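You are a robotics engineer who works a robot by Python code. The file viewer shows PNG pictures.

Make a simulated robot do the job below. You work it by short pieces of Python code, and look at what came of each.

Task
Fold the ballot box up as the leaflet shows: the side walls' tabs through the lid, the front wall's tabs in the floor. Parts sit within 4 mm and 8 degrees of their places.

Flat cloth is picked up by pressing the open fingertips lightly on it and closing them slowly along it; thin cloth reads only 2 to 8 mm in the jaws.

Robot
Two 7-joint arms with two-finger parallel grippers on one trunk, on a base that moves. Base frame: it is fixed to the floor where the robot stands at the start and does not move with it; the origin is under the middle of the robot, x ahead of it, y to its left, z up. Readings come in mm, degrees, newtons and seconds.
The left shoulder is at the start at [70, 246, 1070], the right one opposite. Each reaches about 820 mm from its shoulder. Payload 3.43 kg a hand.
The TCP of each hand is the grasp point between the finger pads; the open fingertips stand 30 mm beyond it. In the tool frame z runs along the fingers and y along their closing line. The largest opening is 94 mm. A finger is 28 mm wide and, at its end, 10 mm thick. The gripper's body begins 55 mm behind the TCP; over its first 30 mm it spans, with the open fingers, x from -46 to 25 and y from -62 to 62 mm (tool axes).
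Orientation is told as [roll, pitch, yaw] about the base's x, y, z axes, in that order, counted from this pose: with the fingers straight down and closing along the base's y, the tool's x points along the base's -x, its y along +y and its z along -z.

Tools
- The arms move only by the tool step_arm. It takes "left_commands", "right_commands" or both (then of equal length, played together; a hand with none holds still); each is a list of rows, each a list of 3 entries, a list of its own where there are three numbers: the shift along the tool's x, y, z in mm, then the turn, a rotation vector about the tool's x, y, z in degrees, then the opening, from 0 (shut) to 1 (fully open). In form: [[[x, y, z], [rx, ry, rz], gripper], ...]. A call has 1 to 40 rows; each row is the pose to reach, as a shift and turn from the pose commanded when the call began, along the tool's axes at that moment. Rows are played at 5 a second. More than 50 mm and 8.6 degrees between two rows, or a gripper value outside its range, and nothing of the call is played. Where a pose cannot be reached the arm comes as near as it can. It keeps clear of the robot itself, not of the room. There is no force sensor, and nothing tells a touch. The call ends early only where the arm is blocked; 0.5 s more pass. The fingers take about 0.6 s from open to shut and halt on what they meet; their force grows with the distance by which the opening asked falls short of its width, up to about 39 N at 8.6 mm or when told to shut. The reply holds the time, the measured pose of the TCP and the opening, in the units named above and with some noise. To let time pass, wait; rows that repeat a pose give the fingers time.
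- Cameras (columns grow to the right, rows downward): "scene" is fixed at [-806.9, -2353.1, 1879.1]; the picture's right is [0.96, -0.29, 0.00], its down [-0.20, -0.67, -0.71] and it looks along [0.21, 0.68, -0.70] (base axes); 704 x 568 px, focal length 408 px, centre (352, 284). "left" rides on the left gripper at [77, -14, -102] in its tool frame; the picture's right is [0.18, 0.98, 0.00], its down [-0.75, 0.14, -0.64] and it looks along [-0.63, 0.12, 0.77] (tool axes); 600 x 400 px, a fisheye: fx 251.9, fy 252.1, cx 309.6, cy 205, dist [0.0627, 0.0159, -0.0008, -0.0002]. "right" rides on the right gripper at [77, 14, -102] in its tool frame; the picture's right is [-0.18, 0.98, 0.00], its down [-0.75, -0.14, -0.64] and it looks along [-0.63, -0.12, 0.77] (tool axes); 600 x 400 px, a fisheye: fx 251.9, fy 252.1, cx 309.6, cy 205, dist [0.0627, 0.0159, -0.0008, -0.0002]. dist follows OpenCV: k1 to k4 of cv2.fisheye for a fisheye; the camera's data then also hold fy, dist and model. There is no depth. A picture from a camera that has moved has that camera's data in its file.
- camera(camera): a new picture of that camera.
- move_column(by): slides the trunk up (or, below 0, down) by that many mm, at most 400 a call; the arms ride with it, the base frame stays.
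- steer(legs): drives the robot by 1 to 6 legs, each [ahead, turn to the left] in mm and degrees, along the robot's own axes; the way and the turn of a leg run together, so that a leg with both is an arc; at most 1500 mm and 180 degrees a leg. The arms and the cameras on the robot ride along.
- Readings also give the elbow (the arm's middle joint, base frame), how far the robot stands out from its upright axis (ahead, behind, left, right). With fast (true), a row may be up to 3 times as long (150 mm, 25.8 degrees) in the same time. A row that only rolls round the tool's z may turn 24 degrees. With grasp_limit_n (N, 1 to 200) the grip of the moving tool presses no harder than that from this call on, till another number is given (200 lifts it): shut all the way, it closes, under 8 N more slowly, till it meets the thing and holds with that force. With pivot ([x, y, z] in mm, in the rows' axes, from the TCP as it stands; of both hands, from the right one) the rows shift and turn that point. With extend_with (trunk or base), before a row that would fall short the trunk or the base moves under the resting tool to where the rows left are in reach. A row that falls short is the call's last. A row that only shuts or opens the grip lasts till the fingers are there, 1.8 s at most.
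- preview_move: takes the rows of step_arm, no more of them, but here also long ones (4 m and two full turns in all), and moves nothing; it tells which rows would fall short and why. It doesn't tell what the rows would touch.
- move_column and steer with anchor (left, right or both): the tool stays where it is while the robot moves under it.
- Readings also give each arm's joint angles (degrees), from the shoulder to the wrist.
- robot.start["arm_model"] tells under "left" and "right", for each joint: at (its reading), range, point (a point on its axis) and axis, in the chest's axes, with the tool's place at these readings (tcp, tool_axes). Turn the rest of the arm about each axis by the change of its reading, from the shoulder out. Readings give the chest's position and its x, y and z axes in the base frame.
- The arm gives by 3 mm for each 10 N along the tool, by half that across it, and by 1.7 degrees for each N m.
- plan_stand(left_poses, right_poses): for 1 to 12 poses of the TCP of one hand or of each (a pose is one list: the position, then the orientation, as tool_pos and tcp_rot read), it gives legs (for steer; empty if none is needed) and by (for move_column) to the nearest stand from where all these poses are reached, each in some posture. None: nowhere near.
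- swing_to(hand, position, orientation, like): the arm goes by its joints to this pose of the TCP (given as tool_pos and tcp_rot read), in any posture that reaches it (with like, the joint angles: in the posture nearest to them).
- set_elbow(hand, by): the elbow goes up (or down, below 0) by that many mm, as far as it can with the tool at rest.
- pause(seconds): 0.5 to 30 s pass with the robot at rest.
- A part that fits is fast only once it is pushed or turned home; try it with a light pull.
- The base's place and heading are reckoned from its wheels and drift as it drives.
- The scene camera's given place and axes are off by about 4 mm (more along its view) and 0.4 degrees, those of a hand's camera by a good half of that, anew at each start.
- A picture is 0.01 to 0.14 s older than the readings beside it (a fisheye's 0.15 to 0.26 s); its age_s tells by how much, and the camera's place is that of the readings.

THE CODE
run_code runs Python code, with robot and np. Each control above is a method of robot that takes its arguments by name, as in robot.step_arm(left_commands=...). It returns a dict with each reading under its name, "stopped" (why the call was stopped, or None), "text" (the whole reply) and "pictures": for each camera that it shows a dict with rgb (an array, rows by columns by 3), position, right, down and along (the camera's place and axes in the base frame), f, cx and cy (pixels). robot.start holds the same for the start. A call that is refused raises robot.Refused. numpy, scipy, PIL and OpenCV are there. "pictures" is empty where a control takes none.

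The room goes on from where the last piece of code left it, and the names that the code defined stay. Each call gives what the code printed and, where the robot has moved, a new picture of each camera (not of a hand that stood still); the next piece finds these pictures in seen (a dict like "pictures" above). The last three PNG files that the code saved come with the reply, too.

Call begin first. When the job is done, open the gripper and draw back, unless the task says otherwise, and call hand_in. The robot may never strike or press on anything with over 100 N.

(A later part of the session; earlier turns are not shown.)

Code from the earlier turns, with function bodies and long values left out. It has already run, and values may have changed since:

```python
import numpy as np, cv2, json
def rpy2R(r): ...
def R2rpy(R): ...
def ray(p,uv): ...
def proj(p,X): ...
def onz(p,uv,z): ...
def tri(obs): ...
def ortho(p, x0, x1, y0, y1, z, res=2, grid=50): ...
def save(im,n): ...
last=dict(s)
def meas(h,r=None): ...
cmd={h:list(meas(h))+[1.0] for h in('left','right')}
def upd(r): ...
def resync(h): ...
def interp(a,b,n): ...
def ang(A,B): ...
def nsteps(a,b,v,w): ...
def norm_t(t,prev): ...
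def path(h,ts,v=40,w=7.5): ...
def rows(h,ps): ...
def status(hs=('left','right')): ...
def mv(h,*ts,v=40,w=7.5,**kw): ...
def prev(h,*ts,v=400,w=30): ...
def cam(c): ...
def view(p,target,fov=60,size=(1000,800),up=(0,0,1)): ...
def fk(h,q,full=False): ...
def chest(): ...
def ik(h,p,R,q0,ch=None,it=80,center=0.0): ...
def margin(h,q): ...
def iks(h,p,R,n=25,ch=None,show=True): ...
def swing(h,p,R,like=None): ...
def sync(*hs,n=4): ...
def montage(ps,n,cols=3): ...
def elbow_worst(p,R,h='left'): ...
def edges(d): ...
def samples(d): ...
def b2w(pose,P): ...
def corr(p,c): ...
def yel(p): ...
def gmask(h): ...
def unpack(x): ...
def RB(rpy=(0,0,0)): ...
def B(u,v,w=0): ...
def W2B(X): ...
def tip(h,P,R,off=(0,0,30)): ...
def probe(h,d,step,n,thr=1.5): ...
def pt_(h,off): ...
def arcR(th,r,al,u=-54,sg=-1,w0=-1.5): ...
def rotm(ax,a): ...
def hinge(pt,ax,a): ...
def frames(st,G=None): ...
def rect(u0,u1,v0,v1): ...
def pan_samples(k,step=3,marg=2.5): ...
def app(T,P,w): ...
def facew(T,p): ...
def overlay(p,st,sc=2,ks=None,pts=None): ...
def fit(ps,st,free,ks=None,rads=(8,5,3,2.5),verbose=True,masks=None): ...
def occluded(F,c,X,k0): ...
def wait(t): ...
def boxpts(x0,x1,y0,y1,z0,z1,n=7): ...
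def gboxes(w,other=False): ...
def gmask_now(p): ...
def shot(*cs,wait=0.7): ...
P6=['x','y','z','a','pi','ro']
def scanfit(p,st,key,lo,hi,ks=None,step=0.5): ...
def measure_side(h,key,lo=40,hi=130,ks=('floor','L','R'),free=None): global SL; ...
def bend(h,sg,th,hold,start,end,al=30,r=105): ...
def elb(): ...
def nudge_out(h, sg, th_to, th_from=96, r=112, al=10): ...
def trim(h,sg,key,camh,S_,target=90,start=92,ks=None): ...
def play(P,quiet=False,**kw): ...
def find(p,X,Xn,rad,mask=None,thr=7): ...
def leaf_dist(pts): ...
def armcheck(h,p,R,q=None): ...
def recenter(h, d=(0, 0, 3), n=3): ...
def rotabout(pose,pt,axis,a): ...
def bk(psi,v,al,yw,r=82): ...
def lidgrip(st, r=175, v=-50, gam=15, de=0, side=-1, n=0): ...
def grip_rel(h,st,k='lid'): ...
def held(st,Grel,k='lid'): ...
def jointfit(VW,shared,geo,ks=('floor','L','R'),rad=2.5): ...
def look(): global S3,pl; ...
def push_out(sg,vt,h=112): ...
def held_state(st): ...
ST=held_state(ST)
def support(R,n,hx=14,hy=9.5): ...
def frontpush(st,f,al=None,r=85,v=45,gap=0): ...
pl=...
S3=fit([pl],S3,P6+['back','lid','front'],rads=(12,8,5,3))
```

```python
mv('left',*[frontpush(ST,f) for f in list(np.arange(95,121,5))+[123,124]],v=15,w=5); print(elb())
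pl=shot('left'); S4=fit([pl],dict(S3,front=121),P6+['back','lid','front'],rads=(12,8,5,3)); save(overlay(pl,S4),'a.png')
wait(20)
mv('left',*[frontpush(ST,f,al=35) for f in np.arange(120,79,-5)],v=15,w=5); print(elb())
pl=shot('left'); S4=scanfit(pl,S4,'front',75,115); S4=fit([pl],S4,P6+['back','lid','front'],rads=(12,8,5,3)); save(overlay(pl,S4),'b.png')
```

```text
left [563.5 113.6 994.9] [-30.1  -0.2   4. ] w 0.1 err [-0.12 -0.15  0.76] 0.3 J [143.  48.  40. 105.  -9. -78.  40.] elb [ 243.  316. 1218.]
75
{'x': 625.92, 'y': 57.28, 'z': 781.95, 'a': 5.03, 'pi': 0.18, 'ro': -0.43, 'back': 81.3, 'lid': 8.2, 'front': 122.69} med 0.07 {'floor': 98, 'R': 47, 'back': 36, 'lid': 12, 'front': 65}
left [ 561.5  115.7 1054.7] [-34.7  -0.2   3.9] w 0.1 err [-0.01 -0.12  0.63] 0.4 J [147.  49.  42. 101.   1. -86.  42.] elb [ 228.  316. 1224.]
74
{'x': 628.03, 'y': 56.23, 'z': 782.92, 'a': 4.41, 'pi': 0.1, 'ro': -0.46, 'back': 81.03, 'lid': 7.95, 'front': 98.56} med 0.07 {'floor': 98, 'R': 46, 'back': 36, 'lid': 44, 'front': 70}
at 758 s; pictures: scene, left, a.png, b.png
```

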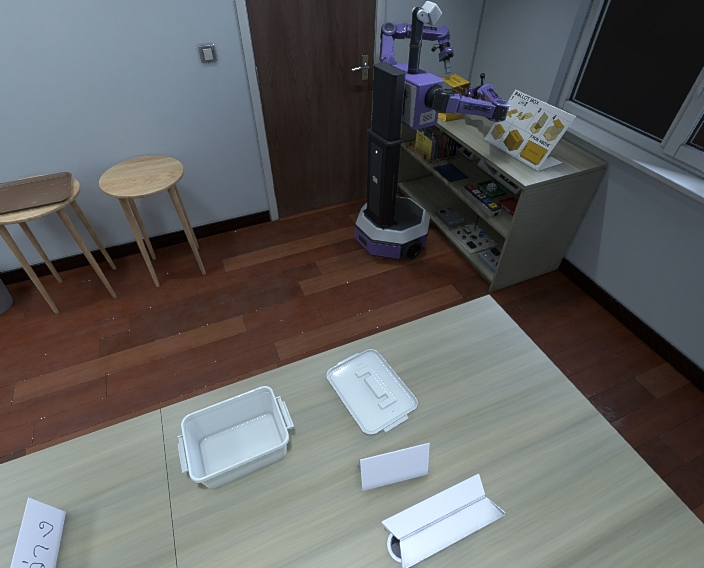

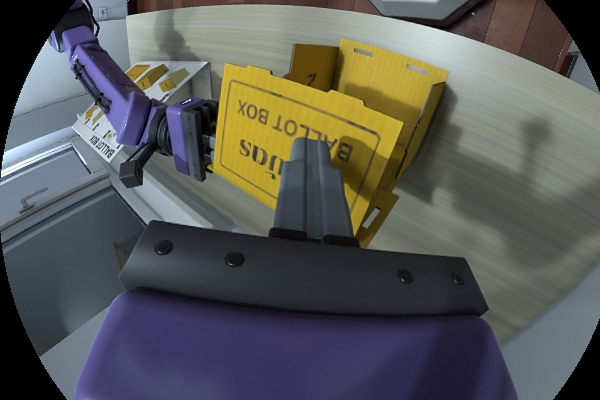

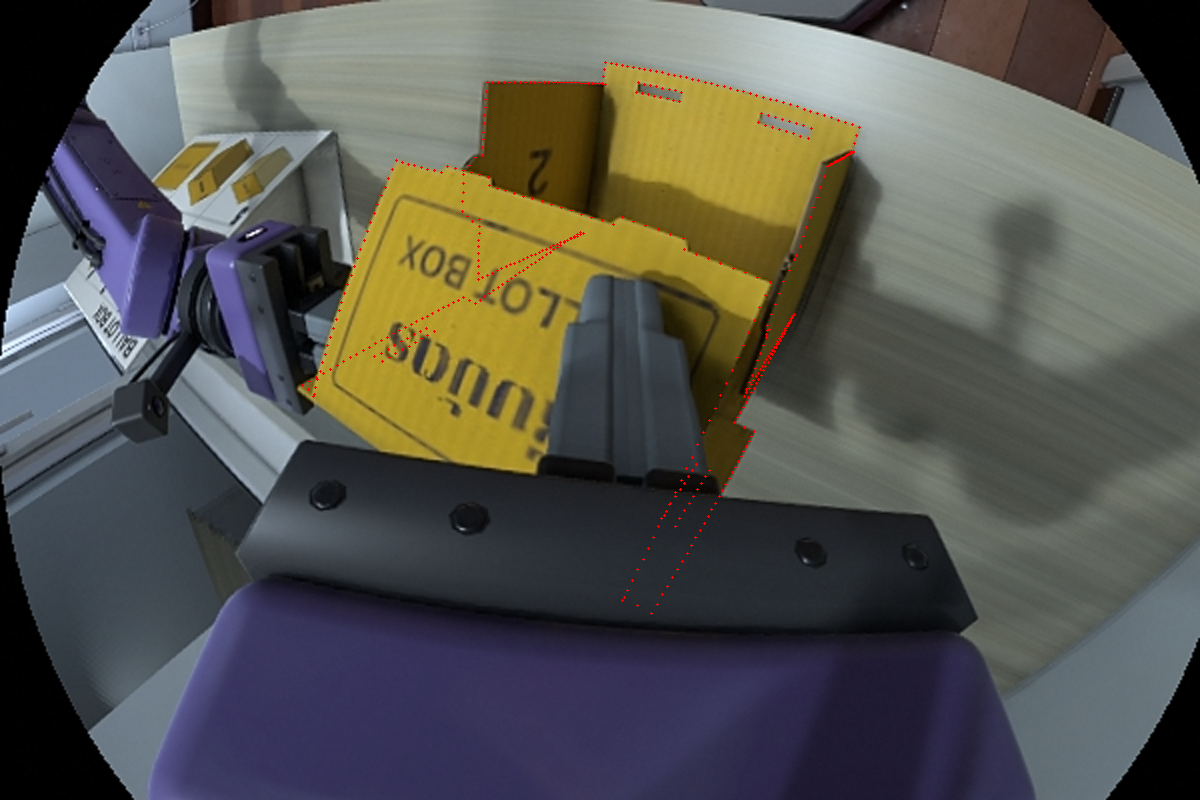

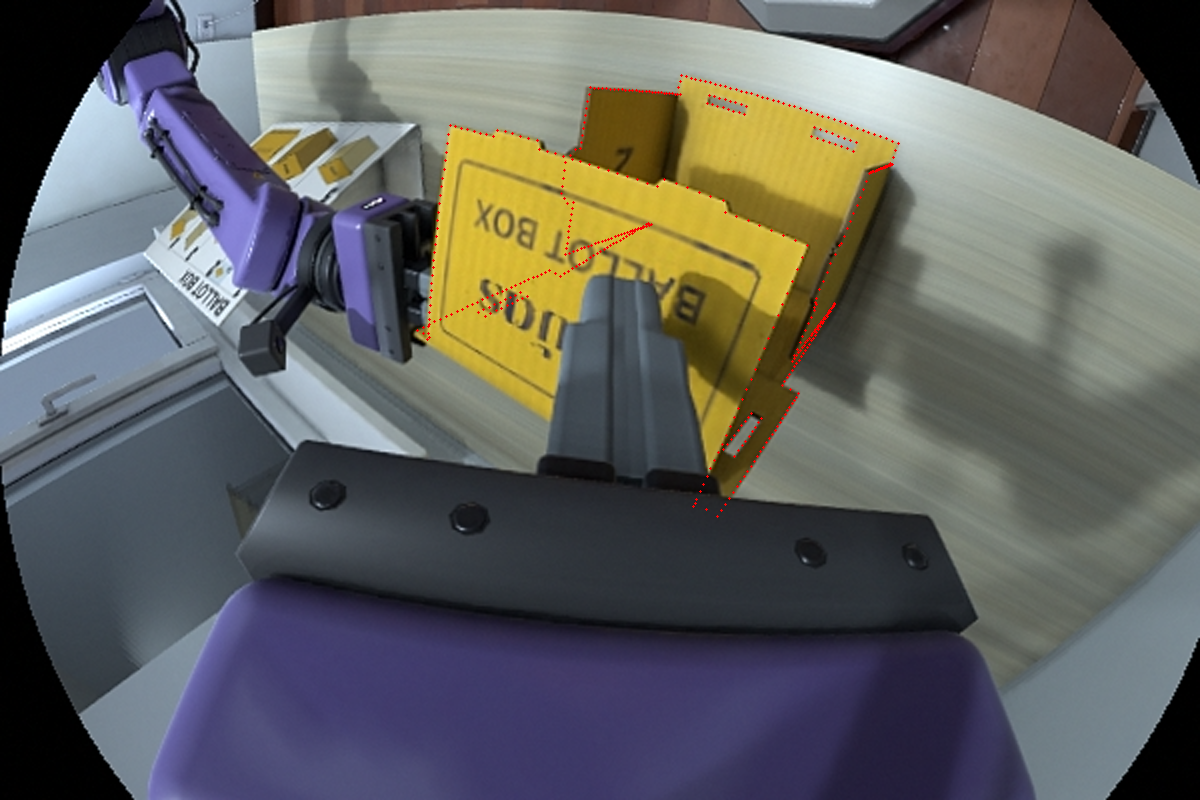

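```python
ST=dict(S4,z=782.5,pi=0,ro=0,x=628.3,y=57,a=4.2); BP=np.array([ST['x'],ST['y'],782.5,ST['a']])
GR=grip_rel('right',ST)
Rv=RB((-25,0,0))
mv('left',(cmd['left'][0]+[25,20,20],),(tip('',B(-25,110,250),Rv),Rv),v=20,w=5); print(elb())
seq=[(81+9*min(1,i/6),8+i*3) for i in range(1,15)]
ts=[held(dict(ST,back=b_,lid=l_,z=782.5-min(1.5,(l_-8)*0.1)),GR) for b_,l_ in seq]
r=prev('right',*ts,v=50,w=8)
if 'short' not in r['text']:
    mv('right',*ts[:8],v=10,w=3)
    pl=shot('left'); S4=fit([pl],dict(ST,back=90,lid=32),P6+['back','lid','front'],rads=(14,8,5,3)); save(overlay(pl,S4),'a.png')
```

```text
left [ 595.   177.6 1059.9] [-25.1  -0.2   4.2] w 0.1 err [0.62 0.08 0.21] 0.2 J [144.  43.  41.  87.   0. -97.  42.] elb [ 256.  302. 1234.]
90
every row is in reach
right [599.4 -23.4 946.4] [ 67.3  55.8 -22.8] w 6.6 err [ 1.29 -0.29  1.85] 0.3 J [ 95.  49.  72. 122. -58.   2. 110.] elb [ 544. -534. 1072.]
{'x': 625.96, 'y': 56.15, 'z': 784.0, 'a': 3.89, 'pi': 0.28, 'ro': -0.09, 'back': 90.44, 'lid': 31.06, 'front': 99.96} med 0.09 {'floor': 29, 'L': 58, 'back': 30, 'lid': 60, 'front': 31}
at 764 s; pictures: scene, right, left, a.png
```

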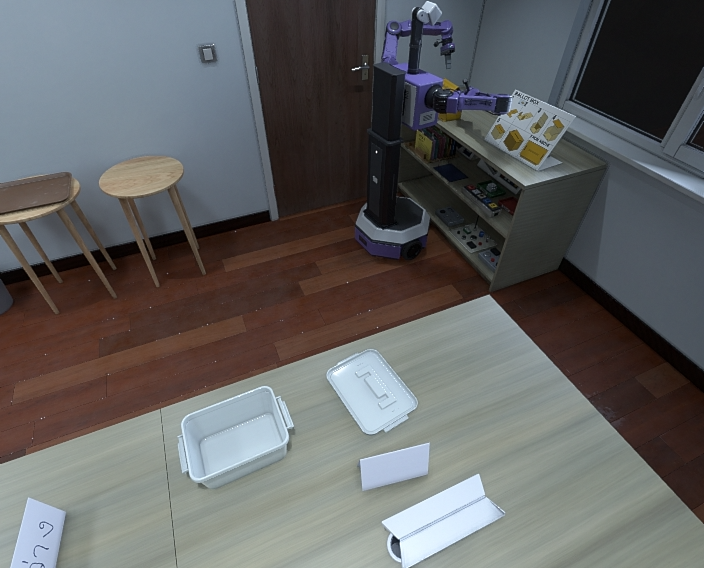

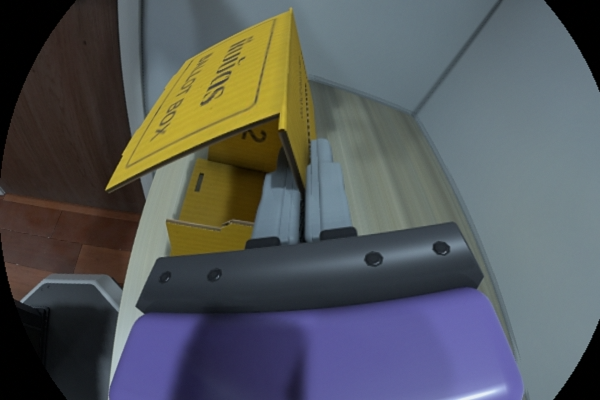

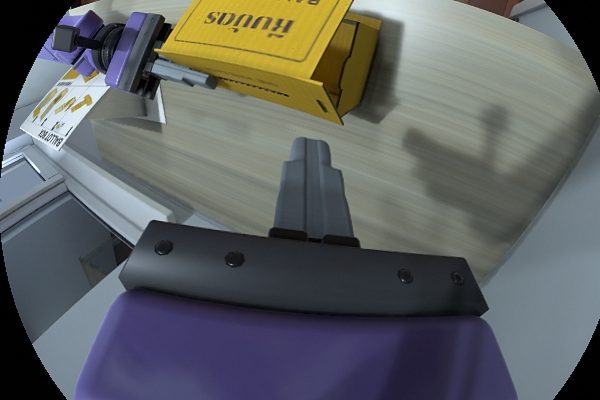

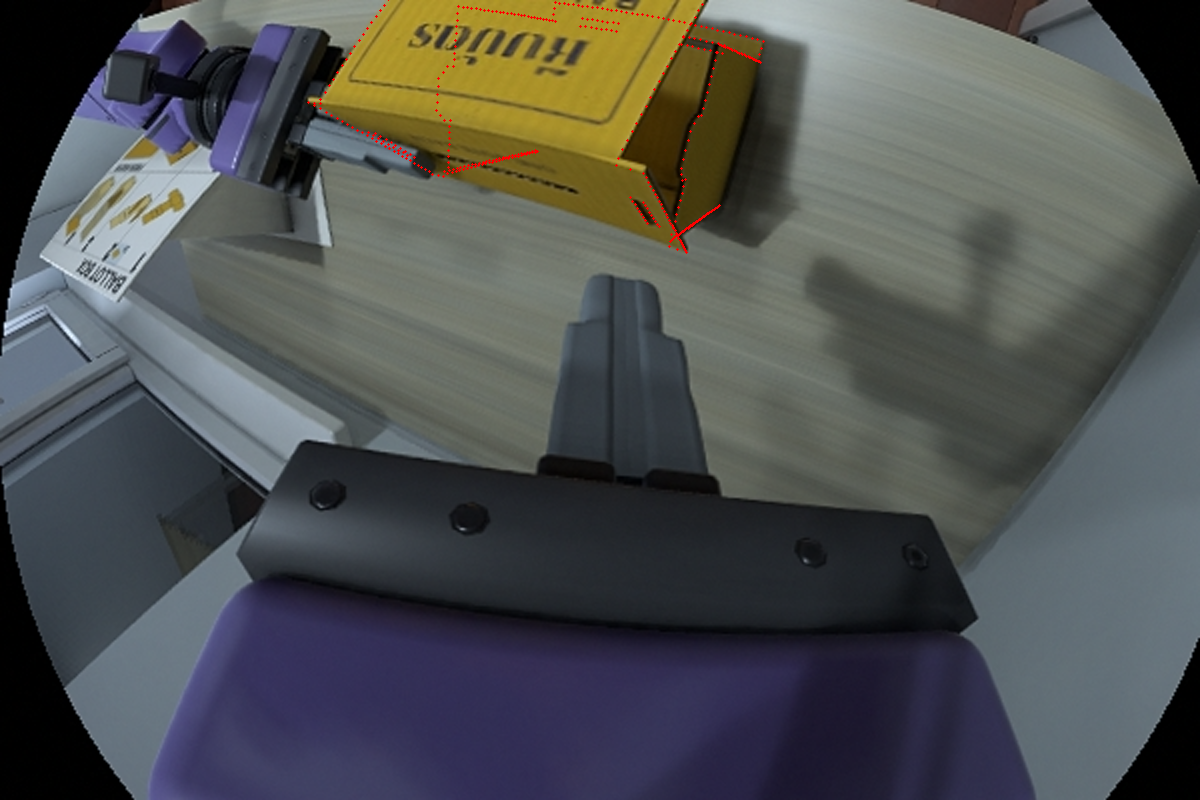

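```python
mv('right',*ts[8:],v=10,w=3)
Rv=RB((0,0,0))
mv('left',(tip('',B(-75,20,225),Rv),Rv,0.65),v=20,w=5); print(elb())
pl,pr=shot('left','right')
S4=fit([pl],dict(S4,back=90,lid=49),P6+['back','lid','front'],rads=(14,8,5,3)); save(overlay(pl,S4),'a.png')
S5=fit([pr],S4,P6+['lid','front'],rads=(14,8,5,3)); save(overlay(pr,S5),'b.png')
```

```text
right [585.3 -23.5 933.7] [ 77.7  38.9 -15.1] w 6.6 err [1.73 0.68 3.05] 0.5 J [108.  44.  55. 126. -63.  22.  92.] elb [ 550. -511. 1109.]
left [ 553.1   71.5 1038.5] [-0.2 -0.4  4.2] w 60.9 err [1.06 0.05 1.  ] 0.4 J [155.  26.  41. 105. -10. -88.  60.] elb [ 259.  222. 1292.]
171
{'x': 626.02, 'y': 58.55, 'z': 783.34, 'a': 3.76, 'pi': -0.09, 'ro': 0.04, 'back': 90.36, 'lid': 49.7, 'front': 99.39} med 0.05 {'lid': 16, 'front': 116}
{'x': 624.94, 'y': 60.41, 'z': 781.9, 'a': 3.8, 'pi': -0.15, 'ro': 0.76, 'lid': 49.9, 'front': 99.36} med 0.1 {'floor': 47, 'R': 32, 'lid': 2, 'front': 117}
at 769 s; pictures: scene, right, left, a.png, b.png
```

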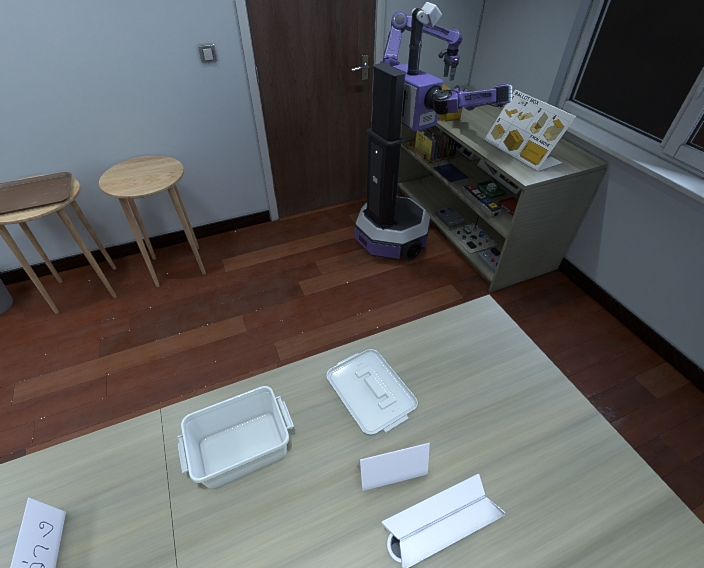

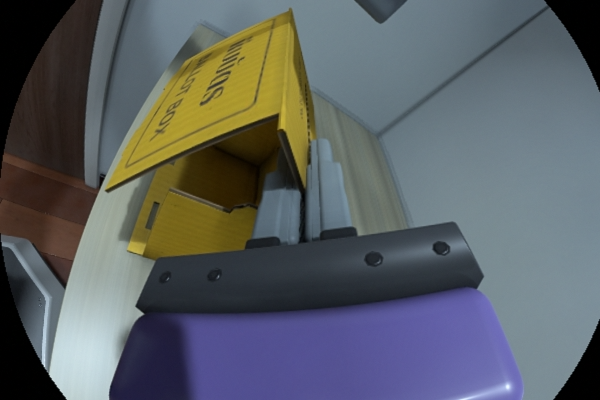

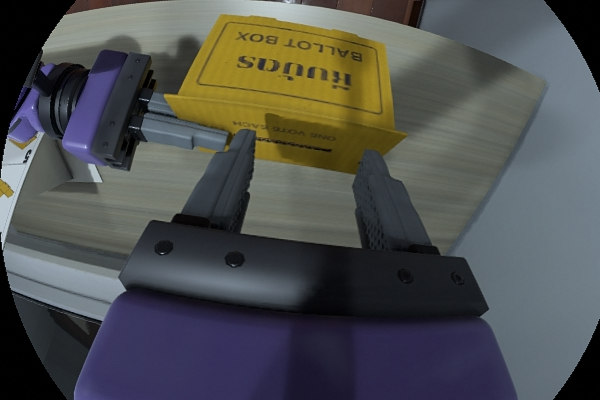

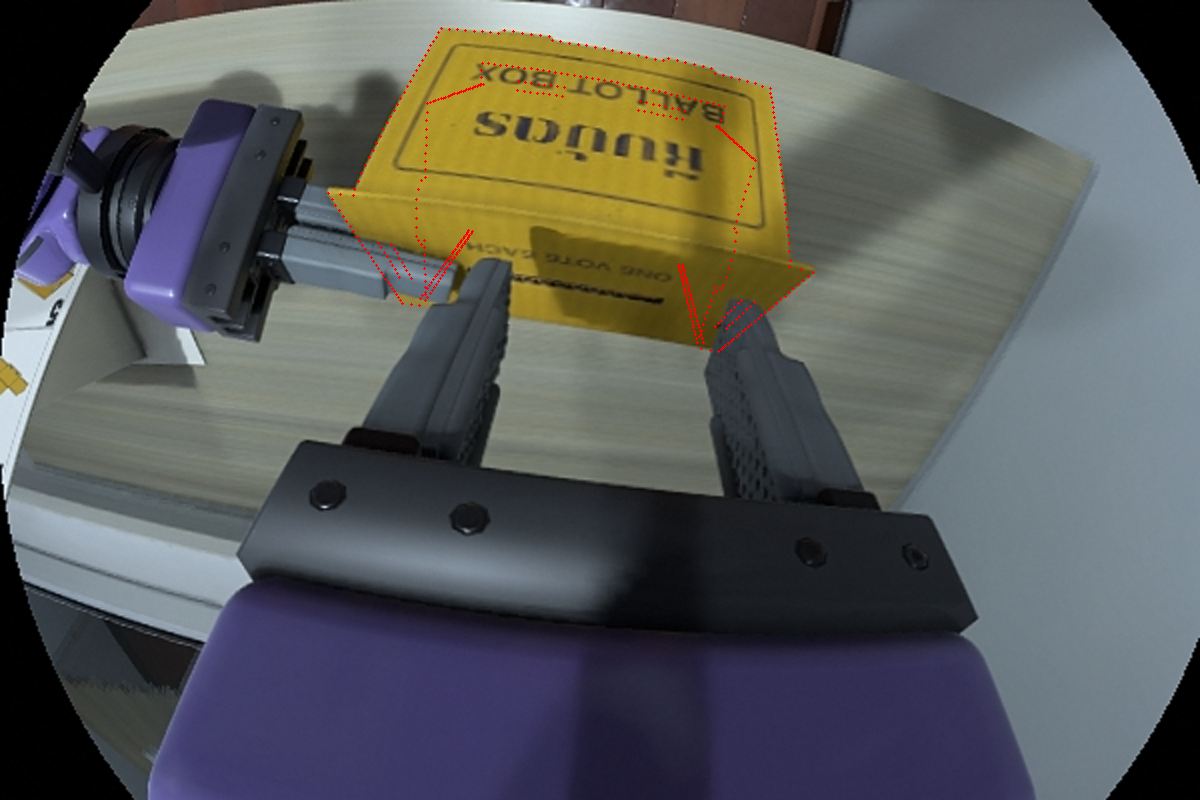

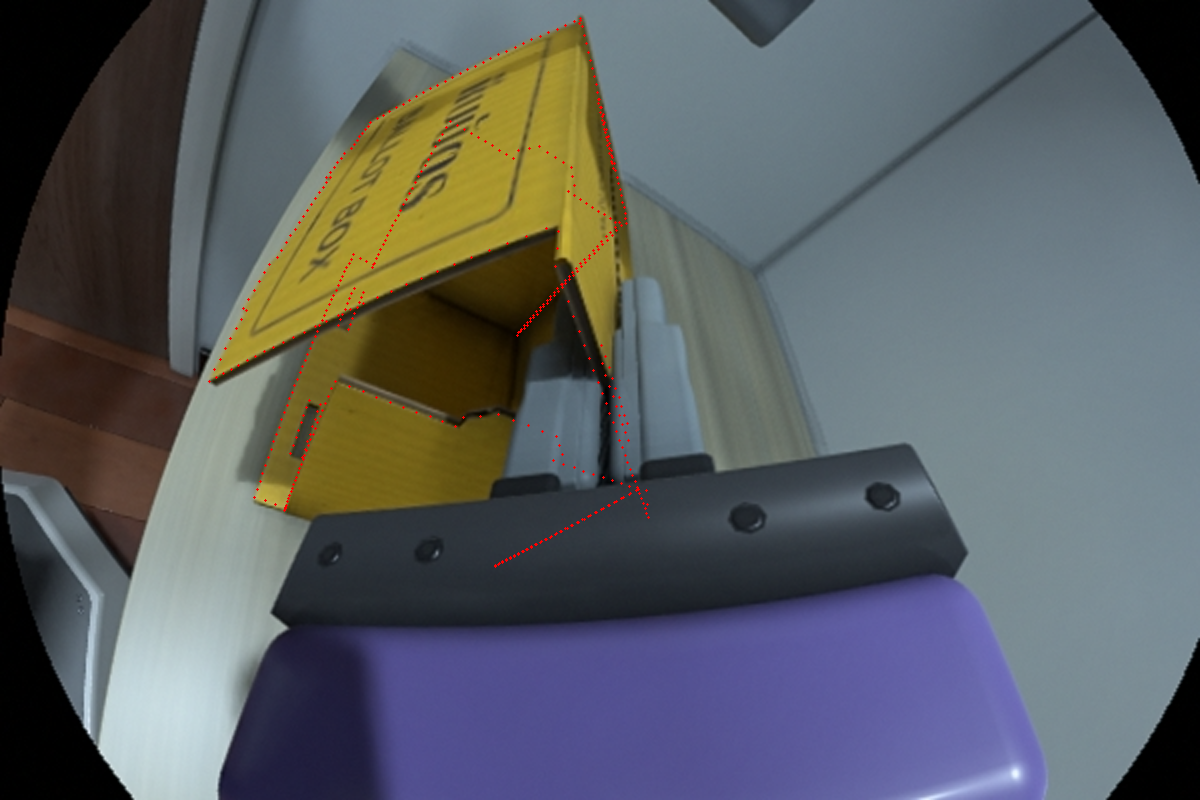

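```python
ST=dict(S4,x=625.7,y=59,z=782.5,a=3.8,pi=0,ro=0,back=90.3,lid=49.8,front=99.4); BP=np.array([ST['x'],ST['y'],782.5,ST['a']])
def lidpress(l,d=78,gap=0,v=5,b=90.3):
    T=frames(dict(ST,lid=l,back=b))['lid']; R=RB()
    return (tip('',(T@[112.7+d,v,-3-gap,1])[:3],R,(14,0,30)),R)
mv('left',lidpress(49.8,gap=15),lidpress(49.8,gap=4),lidpress(49.8,gap=0.3),(None,),v=10)
P,R=cmd['right'][:2]
mv('right',(P+[0,0,2.5],R),(None,None,0.1),(None,None,0.17),(None,),(None,))
pl,pr=shot('left','right')
S5=fit([pr],ST,P6+['lid','front'],rads=(14,8,5,3)); save(overlay(pr,S5),'b.png')
```

```text
left [583.2  60.8 975.6] [ 0.  -0.2  3.8] w 60.9 err [ 2.4  -0.23  1.09] 0.2 J [146.  21.  41. 103. -18. -79.  58.] elb [ 302.  215. 1276.]
right [584.8 -24.2 932.7] [ 77.7  39.2 -15.3] w 15.7 err [ 1.23 -0.02 -0.45] 0.3 J [107.  44.  55. 126. -63.  22.  92.] elb [ 546. -514. 1110.]
{'x': 624.46, 'y': 60.6, 'z': 780.31, 'a': 3.93, 'pi': -0.24, 'ro': 0.65, 'lid': 48.49, 'front': 99.15} med 0.1 {'floor': 51, 'L': 4, 'R': 31, 'lid': 2, 'front': 117}
at 774 s; pictures: scene, right, left, b.png
```

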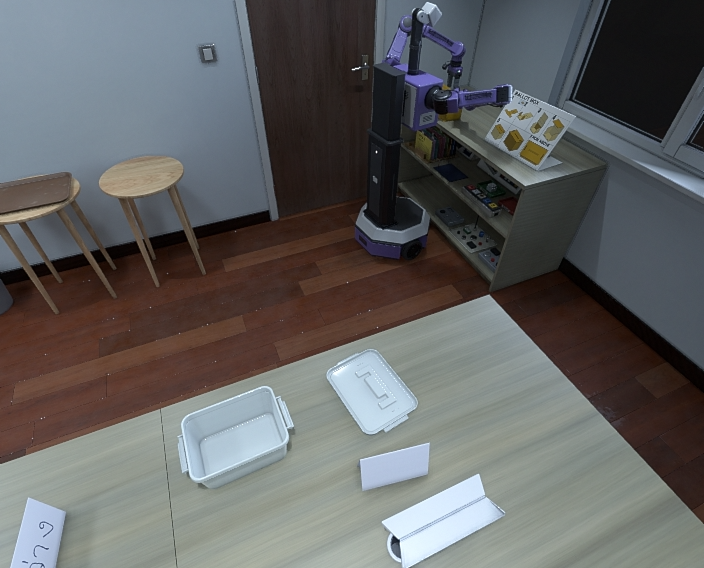

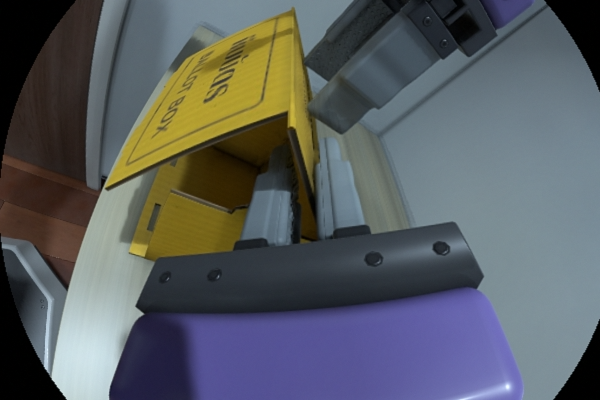

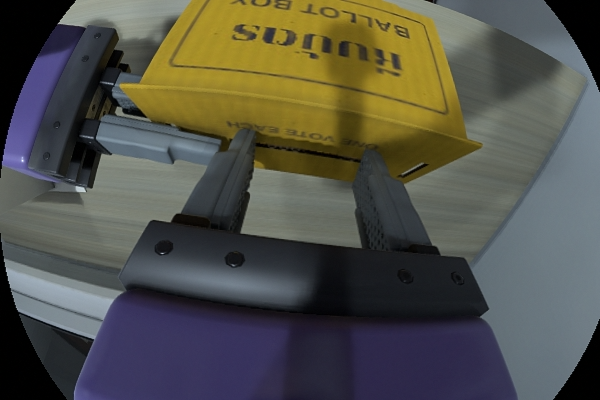

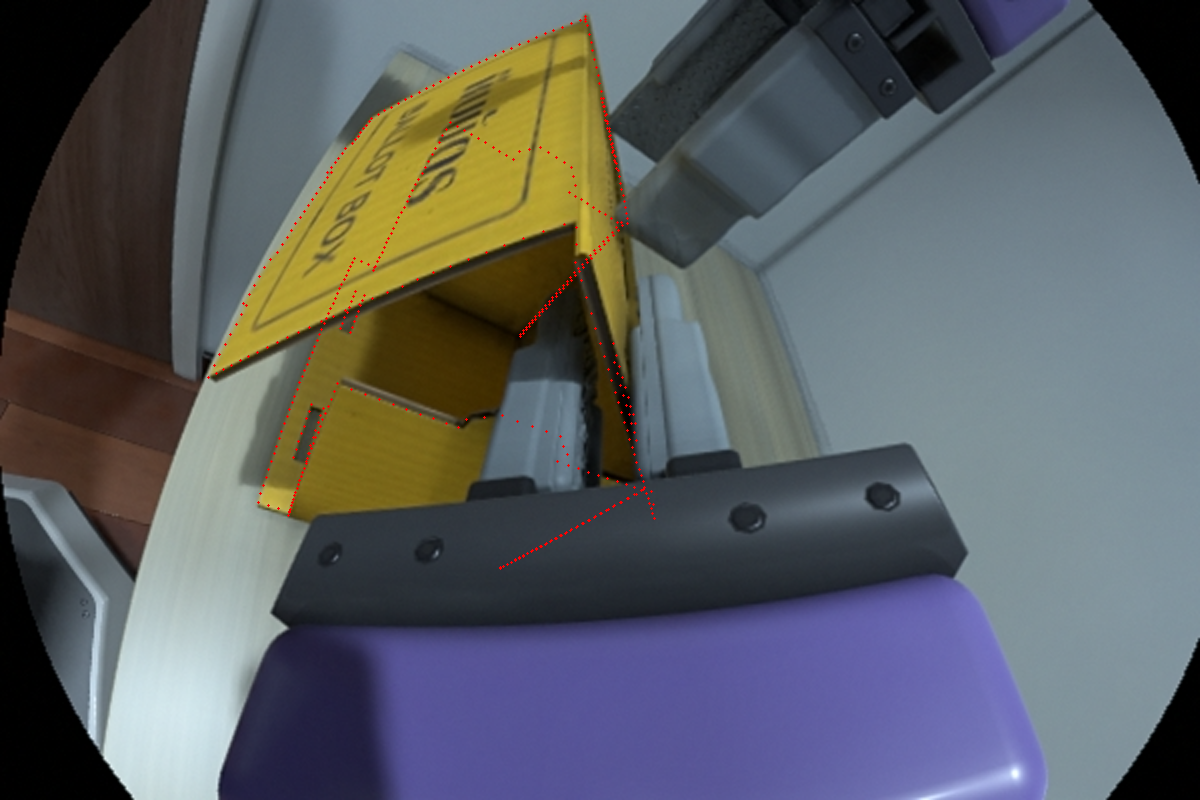

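```python
P,R=cmd['right'][:2]; n_out=-frames(ST)['lid'][:3,2]
mv('right',(P+1.5*n_out,),(P+1.5*n_out-80*R[:,2],),v=10)
pr=shot('right'); S5=fit([pr],S5,P6+['back','lid','front'],rads=(8,5,3))
mv('left',*[lidpress(l,gap=0) for l in np.arange(51,70.1,1.9)])
pl,pr=shot('left','right')
S5=fit([pr],dict(S5,lid=69),P6+['back','lid','front'],rads=(14,8,5,3)); save(overlay(pr,S5),'b.png')
```

```text
right [ 574.2 -102.5  948.1] [ 77.6  39.3 -15.3] w 15.7 err [-0.36 -0.17  0.27] 0.2 J [100.  68.  63. 136. -89.   6. 116.] elb [ 487. -608. 1067.]
{'x': 625.45, 'y': 58.69, 'z': 782.96, 'a': 3.99, 'pi': -0.04, 'ro': 0.15, 'back': 90.43, 'lid': 47.99, 'front': 99.34} med 0.09 {'floor': 91, 'L': 4, 'R': 31, 'back': 5, 'front': 117}
left [567.6  60.5 952.6] [-0.1  0.   3.6] w 60.9 err [1.02 0.42 1.8 ] 0.2 J [146.  22.  39. 108. -21. -74.  58.] elb [ 302.  216. 1273.]
{'x': 624.99, 'y': 58.68, 'z': 783.41, 'a': 3.97, 'pi': -0.25, 'ro': 0.11, 'back': 90.1, 'lid': 69.45, 'front': 98.8} med 0.1 {'floor': 32, 'R': 46, 'back': 4, 'lid': 43, 'front': 66}
at 781 s; pictures: scene, right, left, b.png
```

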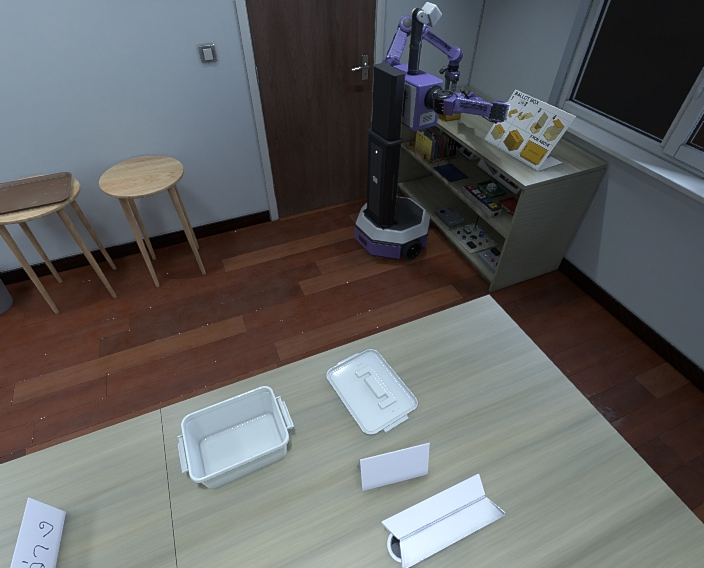

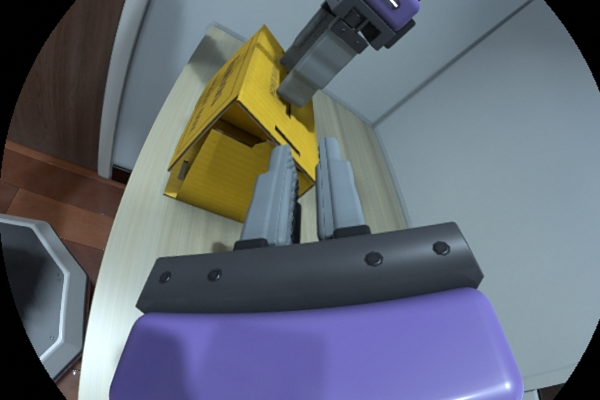

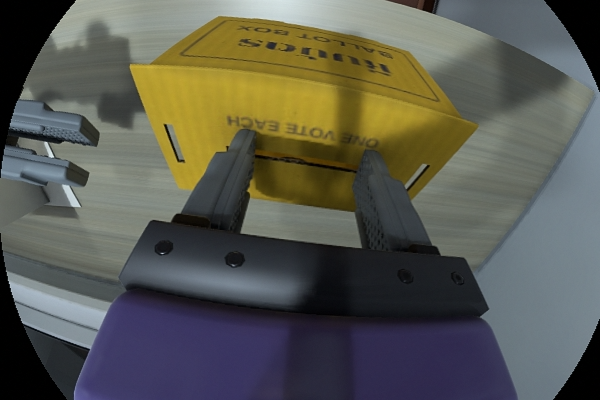

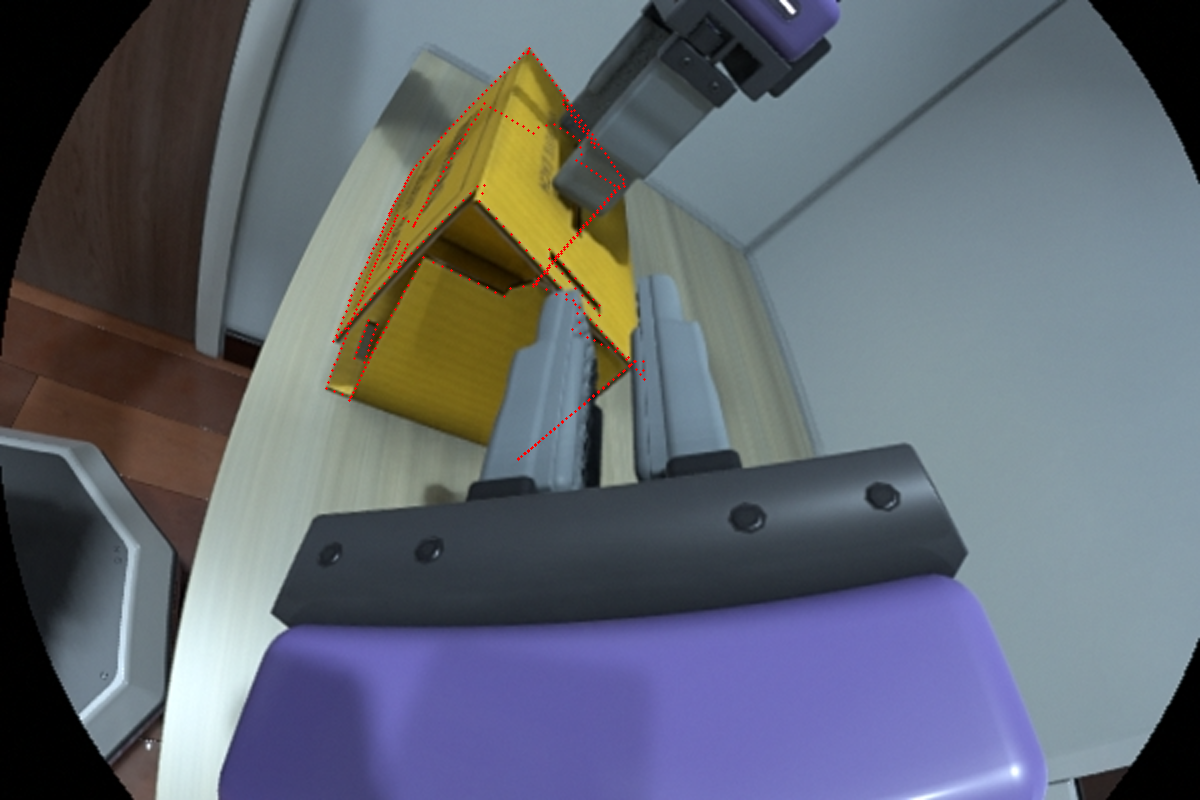

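```python
for l in(72,74,76,78,80,82):
    mv('left',lidpress(l-1),lidpress(l),(None,),quiet=True)
    e=meas('left')[0]-cmd['left'][0]; print(l,e,last['left_tcp_rot'])
    if e[2]>4.5: break
pl,pr=shot('left','right')
S5=fit([pr],dict(S5,lid=l-1),P6+['back','lid','front'],rads=(10,8,5,3))
a=view(pl,B(-54,-80,120),45,size=(600,500),up=(1,0,0))['rgb'];b=view(pl,B(-54,80,120),45,size=(600,500),up=(1,0,0))['rgb']
save(np.hstack([b,a]),'a.png'); save(view(pr,B(-70,-80,70),70)['rgb'],'b.png')
```

```text
72 [ 2.14 -0.02 -0.14] [-0.1, 0.0, 3.6]
74 [2.97 1.43 2.15] [-0.1, -0.1, 3.6]
76 [1.21 0.18 1.67] [-0.1, -0.1, 3.6]
78 [ 2.06 -0.08  2.02] [-0.1, -0.1, 3.6]
80 [ 1.81 -0.54  1.48] [-0.1, -0.1, 3.6]
82 [ 2.78 -1.61  0.66] [-0.1, -0.1, 3.6]
{'x': 624.76, 'y': 58.55, 'z': 783.69, 'a': 4.1, 'pi': -0.15, 'ro': 0.11, 'back': 90.57, 'lid': 81.31, 'front': 98.8} med 0.1 {'floor': 80, 'R': 46, 'back': 3, 'lid': 43}
at 786 s; pictures: scene, left, a.png, b.png
```

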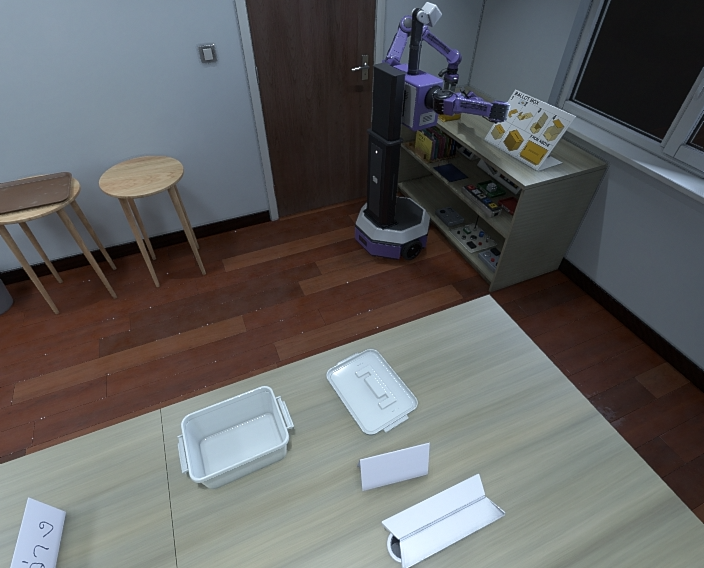

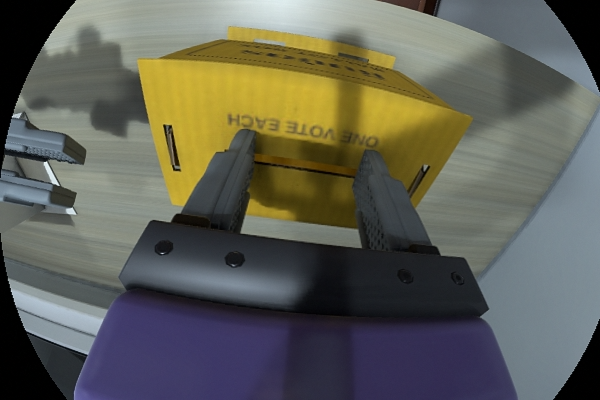

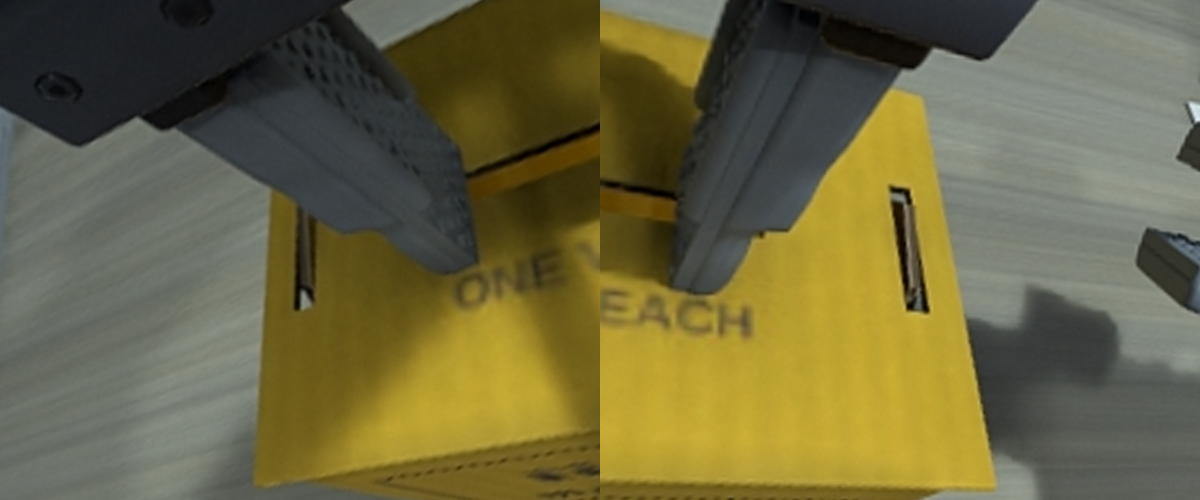

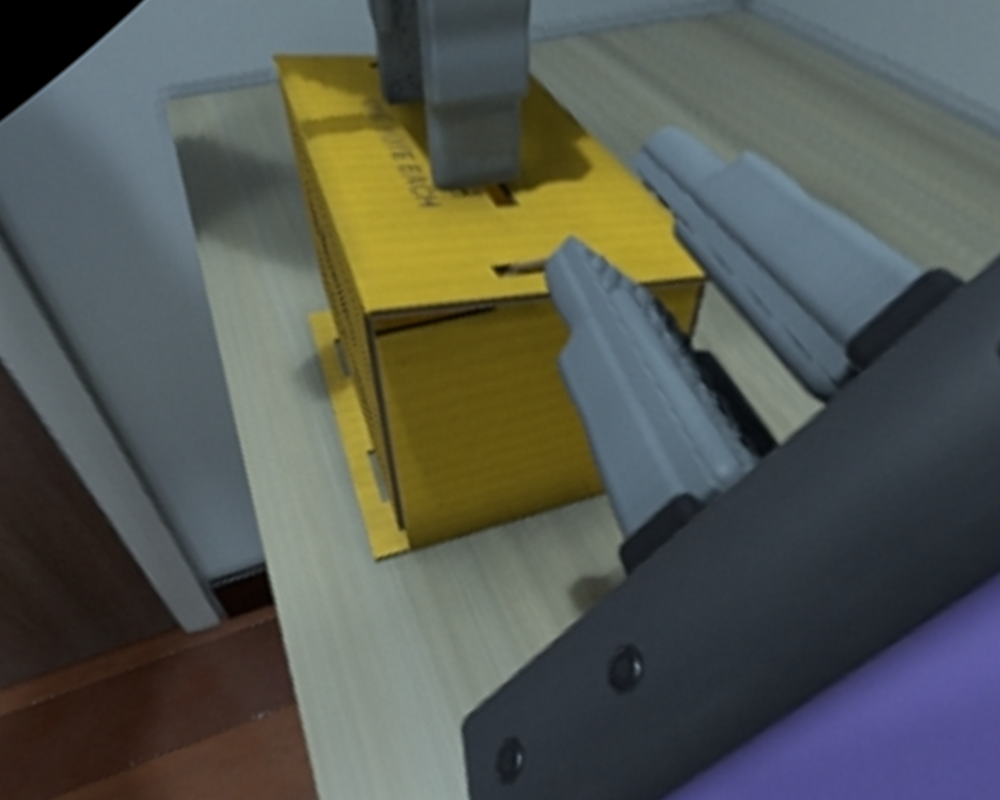

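```python
for l in(84,86,88,89.7,91,92.5):
    mv('left',lidpress(l-0.8),lidpress(l),(None,),quiet=True)
    e=meas('left')[0]-cmd['left'][0]; print(l,e,pt_('left',(14,0,30)),last['left_tcp_rot'])
    if e[2]>5.5: break
pl,pr=shot('left','right')
S5=fit([pr],dict(S5,lid=89.5,front=90),P6+['back','lid','front'],rads=(10,8,5,3))
save(view(pl,B(-70,0,100),100,up=(1,0,0))['rgb'],'a.png'); save(view(pr,B(-70,-80,70),70)['rgb'],'b.png')
```

```text
84 [2.34 0.82 1.06] [-75.01   5.66 120.88] [-0.1, -0.1, 3.6]
86 [0.92 0.33 1.77] [-76.74   5.27 118.88] [0.0, -0.1, 3.8]
88 [1.   0.05 0.69] [-76.86   4.98 115.08] [0.0, -0.1, 3.8]
89.7 [ 1.38 -0.05  1.4 ] [-76.62   4.93 113.5 ] [0.0, 0.0, 3.5]
91 [ 1.49 -0.05  3.07] [-76.52   4.93 113.4 ] [0.0, 0.0, 3.5]
92.5 [ 1.36 -0.05  5.01] [-76.56   4.93 113.28] [0.0, -0.1, 3.5]
{'x': 622.67, 'y': 57.06, 'z': 784.19, 'a': 4.08, 'pi': -0.21, 'ro': 0.26, 'back': 90.51, 'lid': 88.24, 'front': 90.0} med 0.04 {'floor': 58, 'R': 39, 'back': 3, 'lid': 35}
at 791 s; pictures: scene, left, a.png, b.png
```

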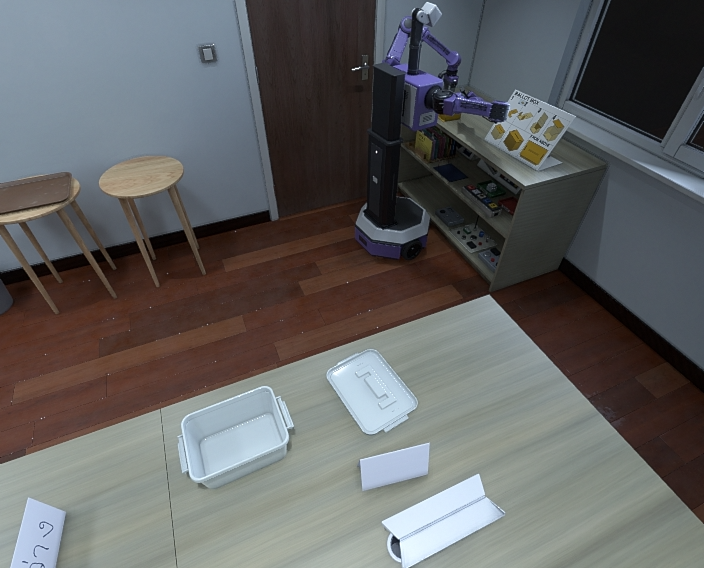

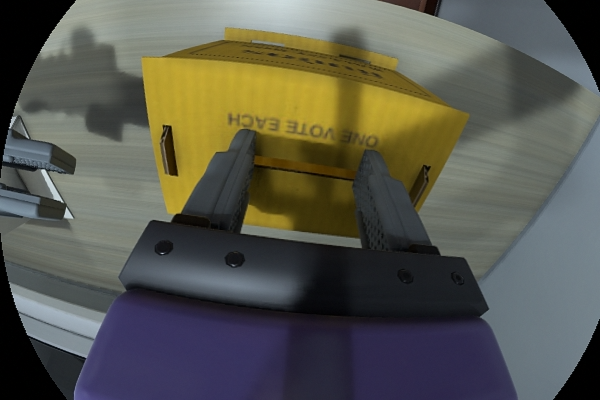

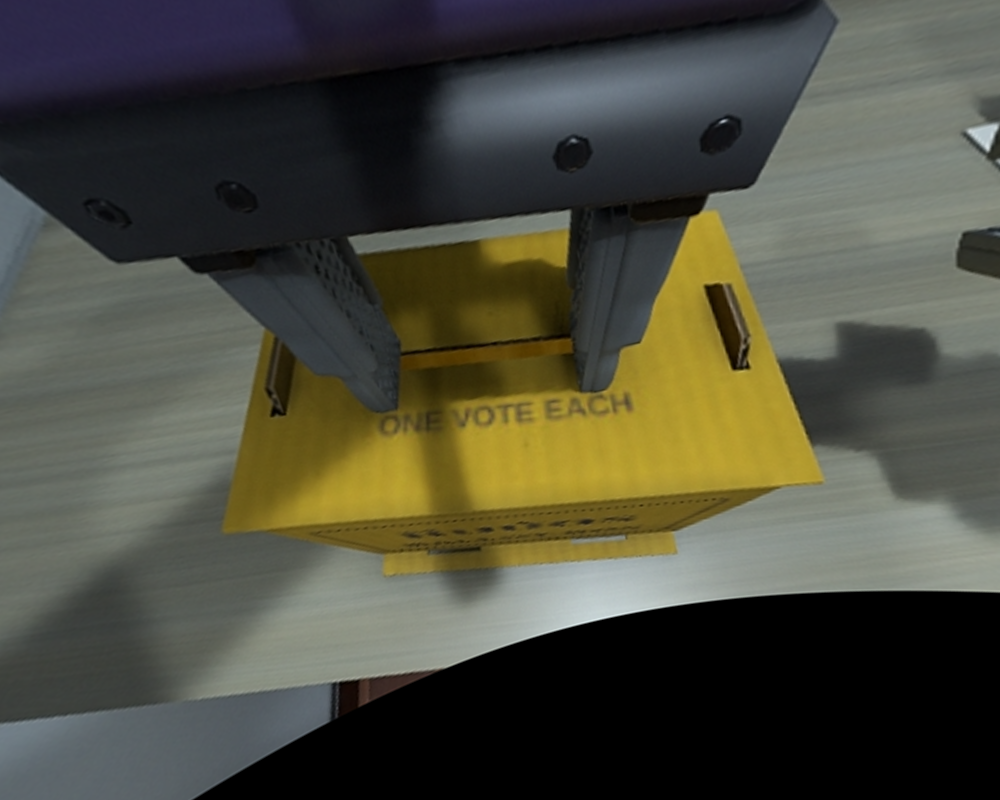

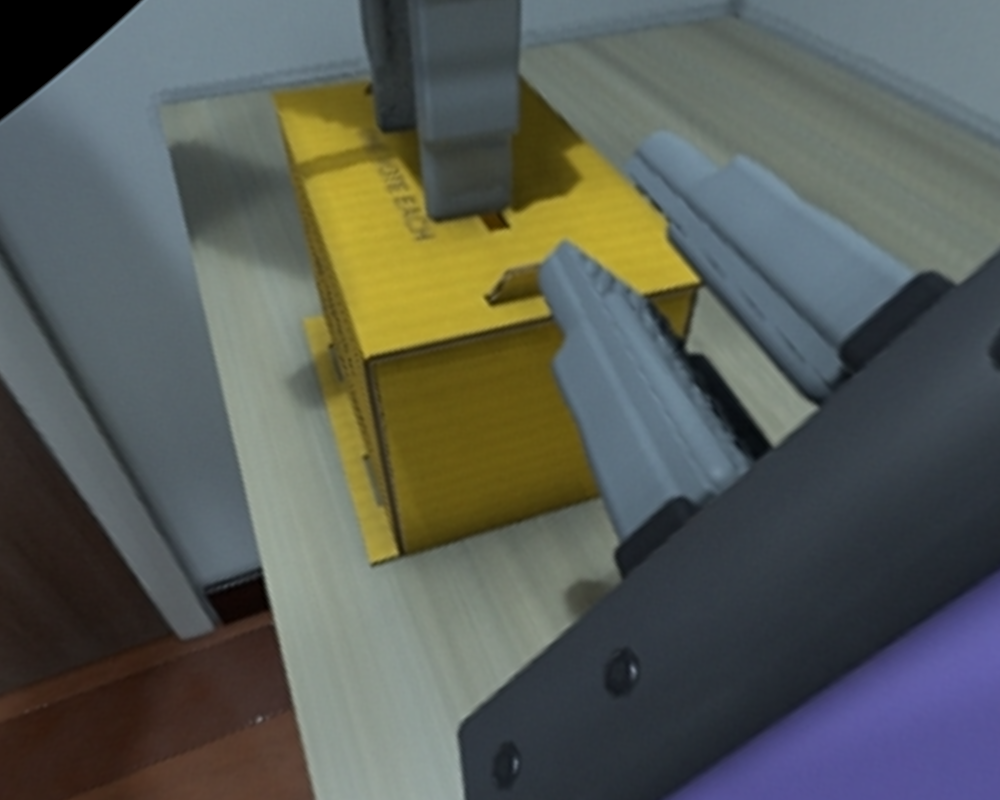

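```python
ST=dict(ST,x=624.5,y=58.3,a=3.9,back=90.3,lid=89.2,front=90.5); BP=np.array([ST['x'],ST['y'],782.5,ST['a']])
mv('left',(cmd['left'][0]+[0,0,1],),quiet=True)
Rc=RB((50,0,-25))
t1=(tip('',B(-100,-150,110),RB((55,0,-10))),RB((55,0,-10)),0.6); t2=(tip('',B(-150,-105,50),Rc),Rc,1)
q=armcheck('right',*t1[:2]); armcheck('right',*t2[:2],q)
r=prev('right',t1,t2,v=50,w=8)
```

```text
[112.  66.  60. 143. -99. -26. 112.] 0.0 elbow [ 486. -603. 1096.] wrist [ 516. -277. 1019.] leaf 217
[103.  63.  60. 143. -99. -25. 112.] 82.7 elbow [ 502. -589. 1078.] wrist [ 500. -268.  980.] leaf 217
right hand would fall short: row 7, 8 (row 7: joint 4 at its end (1 is at the shoulder); short by 40.0 mm and 7.0 degrees; the last pose is in reach with the trunk moved by 50.0 mm; with extend_with the robot looks for a place from which the rows are in reach)
at 792 s; pictures: scene
```

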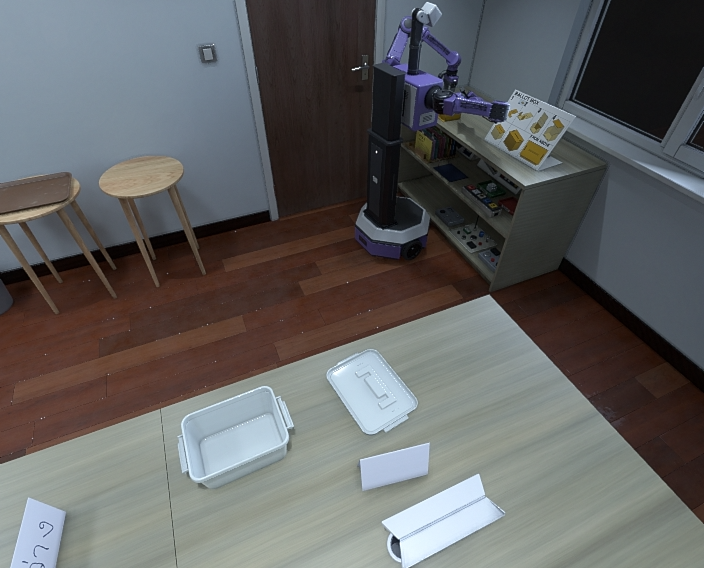

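```python
Rc=RB((30,0,-12))
t1=(tip('',B(-90,-150,110),RB((45,0,0))),RB((45,0,0)),0.3); t2=(tip('',B(-150,-135,70),RB((30,0,-5))),RB((30,0,-5)),0); t3=(tip('',B(-170,-65,22),Rc),Rc,0)
q=None
for t in(t1,t2,t3): q=armcheck('right',*t[:2],q)
r=prev('right',t1,t2,t3,v=50,w=8)
if 'short' not in r['text']:
    mv('right',t1,t2,t3,v=15,w=4)
    pr=shot('right'); S5=fit([pr],ST,P6+['lid','front'],rads=(10,8,5,3))
    save(view(pr,B(-109,-20,10),50)['rgb'],'a.png'); save(overlay(pr,S5),'b.png')
```

```text
[132.  52.  46. 134. -54. -27.  75.] 0.0 elbow [ 497. -560. 1171.] wrist [ 555. -253. 1048.] leaf 206
[145.  25.  41. 139. -71. -19. 114.] 0.0 elbow [ 483. -448. 1266.] wrist [ 482. -197. 1043.] leaf 282
[155. -15.  41. 131. -43.  11. 103.] 0.0 elbow [ 396. -267. 1296.] wrist [ 444. -127.  995.] leaf 335
every row is in reach
right [455.4 -34.  829.9] [30.1 -0.2 -7.7] w 0.0 err [-1.8  -1.04 -0.58] 0.5 J [ 128.   11.   52.  132. -108.  -30.  166.] elb [ 523. -360. 1225.]
{'x': 576.1, 'y': 11.01, 'z': 811.86, 'a': -18.89, 'pi': 5.66, 'ro': -20.66, 'lid': 106.97, 'front': 72.69} med 0.05 {'floor': 53, 'L': 48, 'front': 25}
at 798 s; pictures: scene, right, a.png, b.png
```

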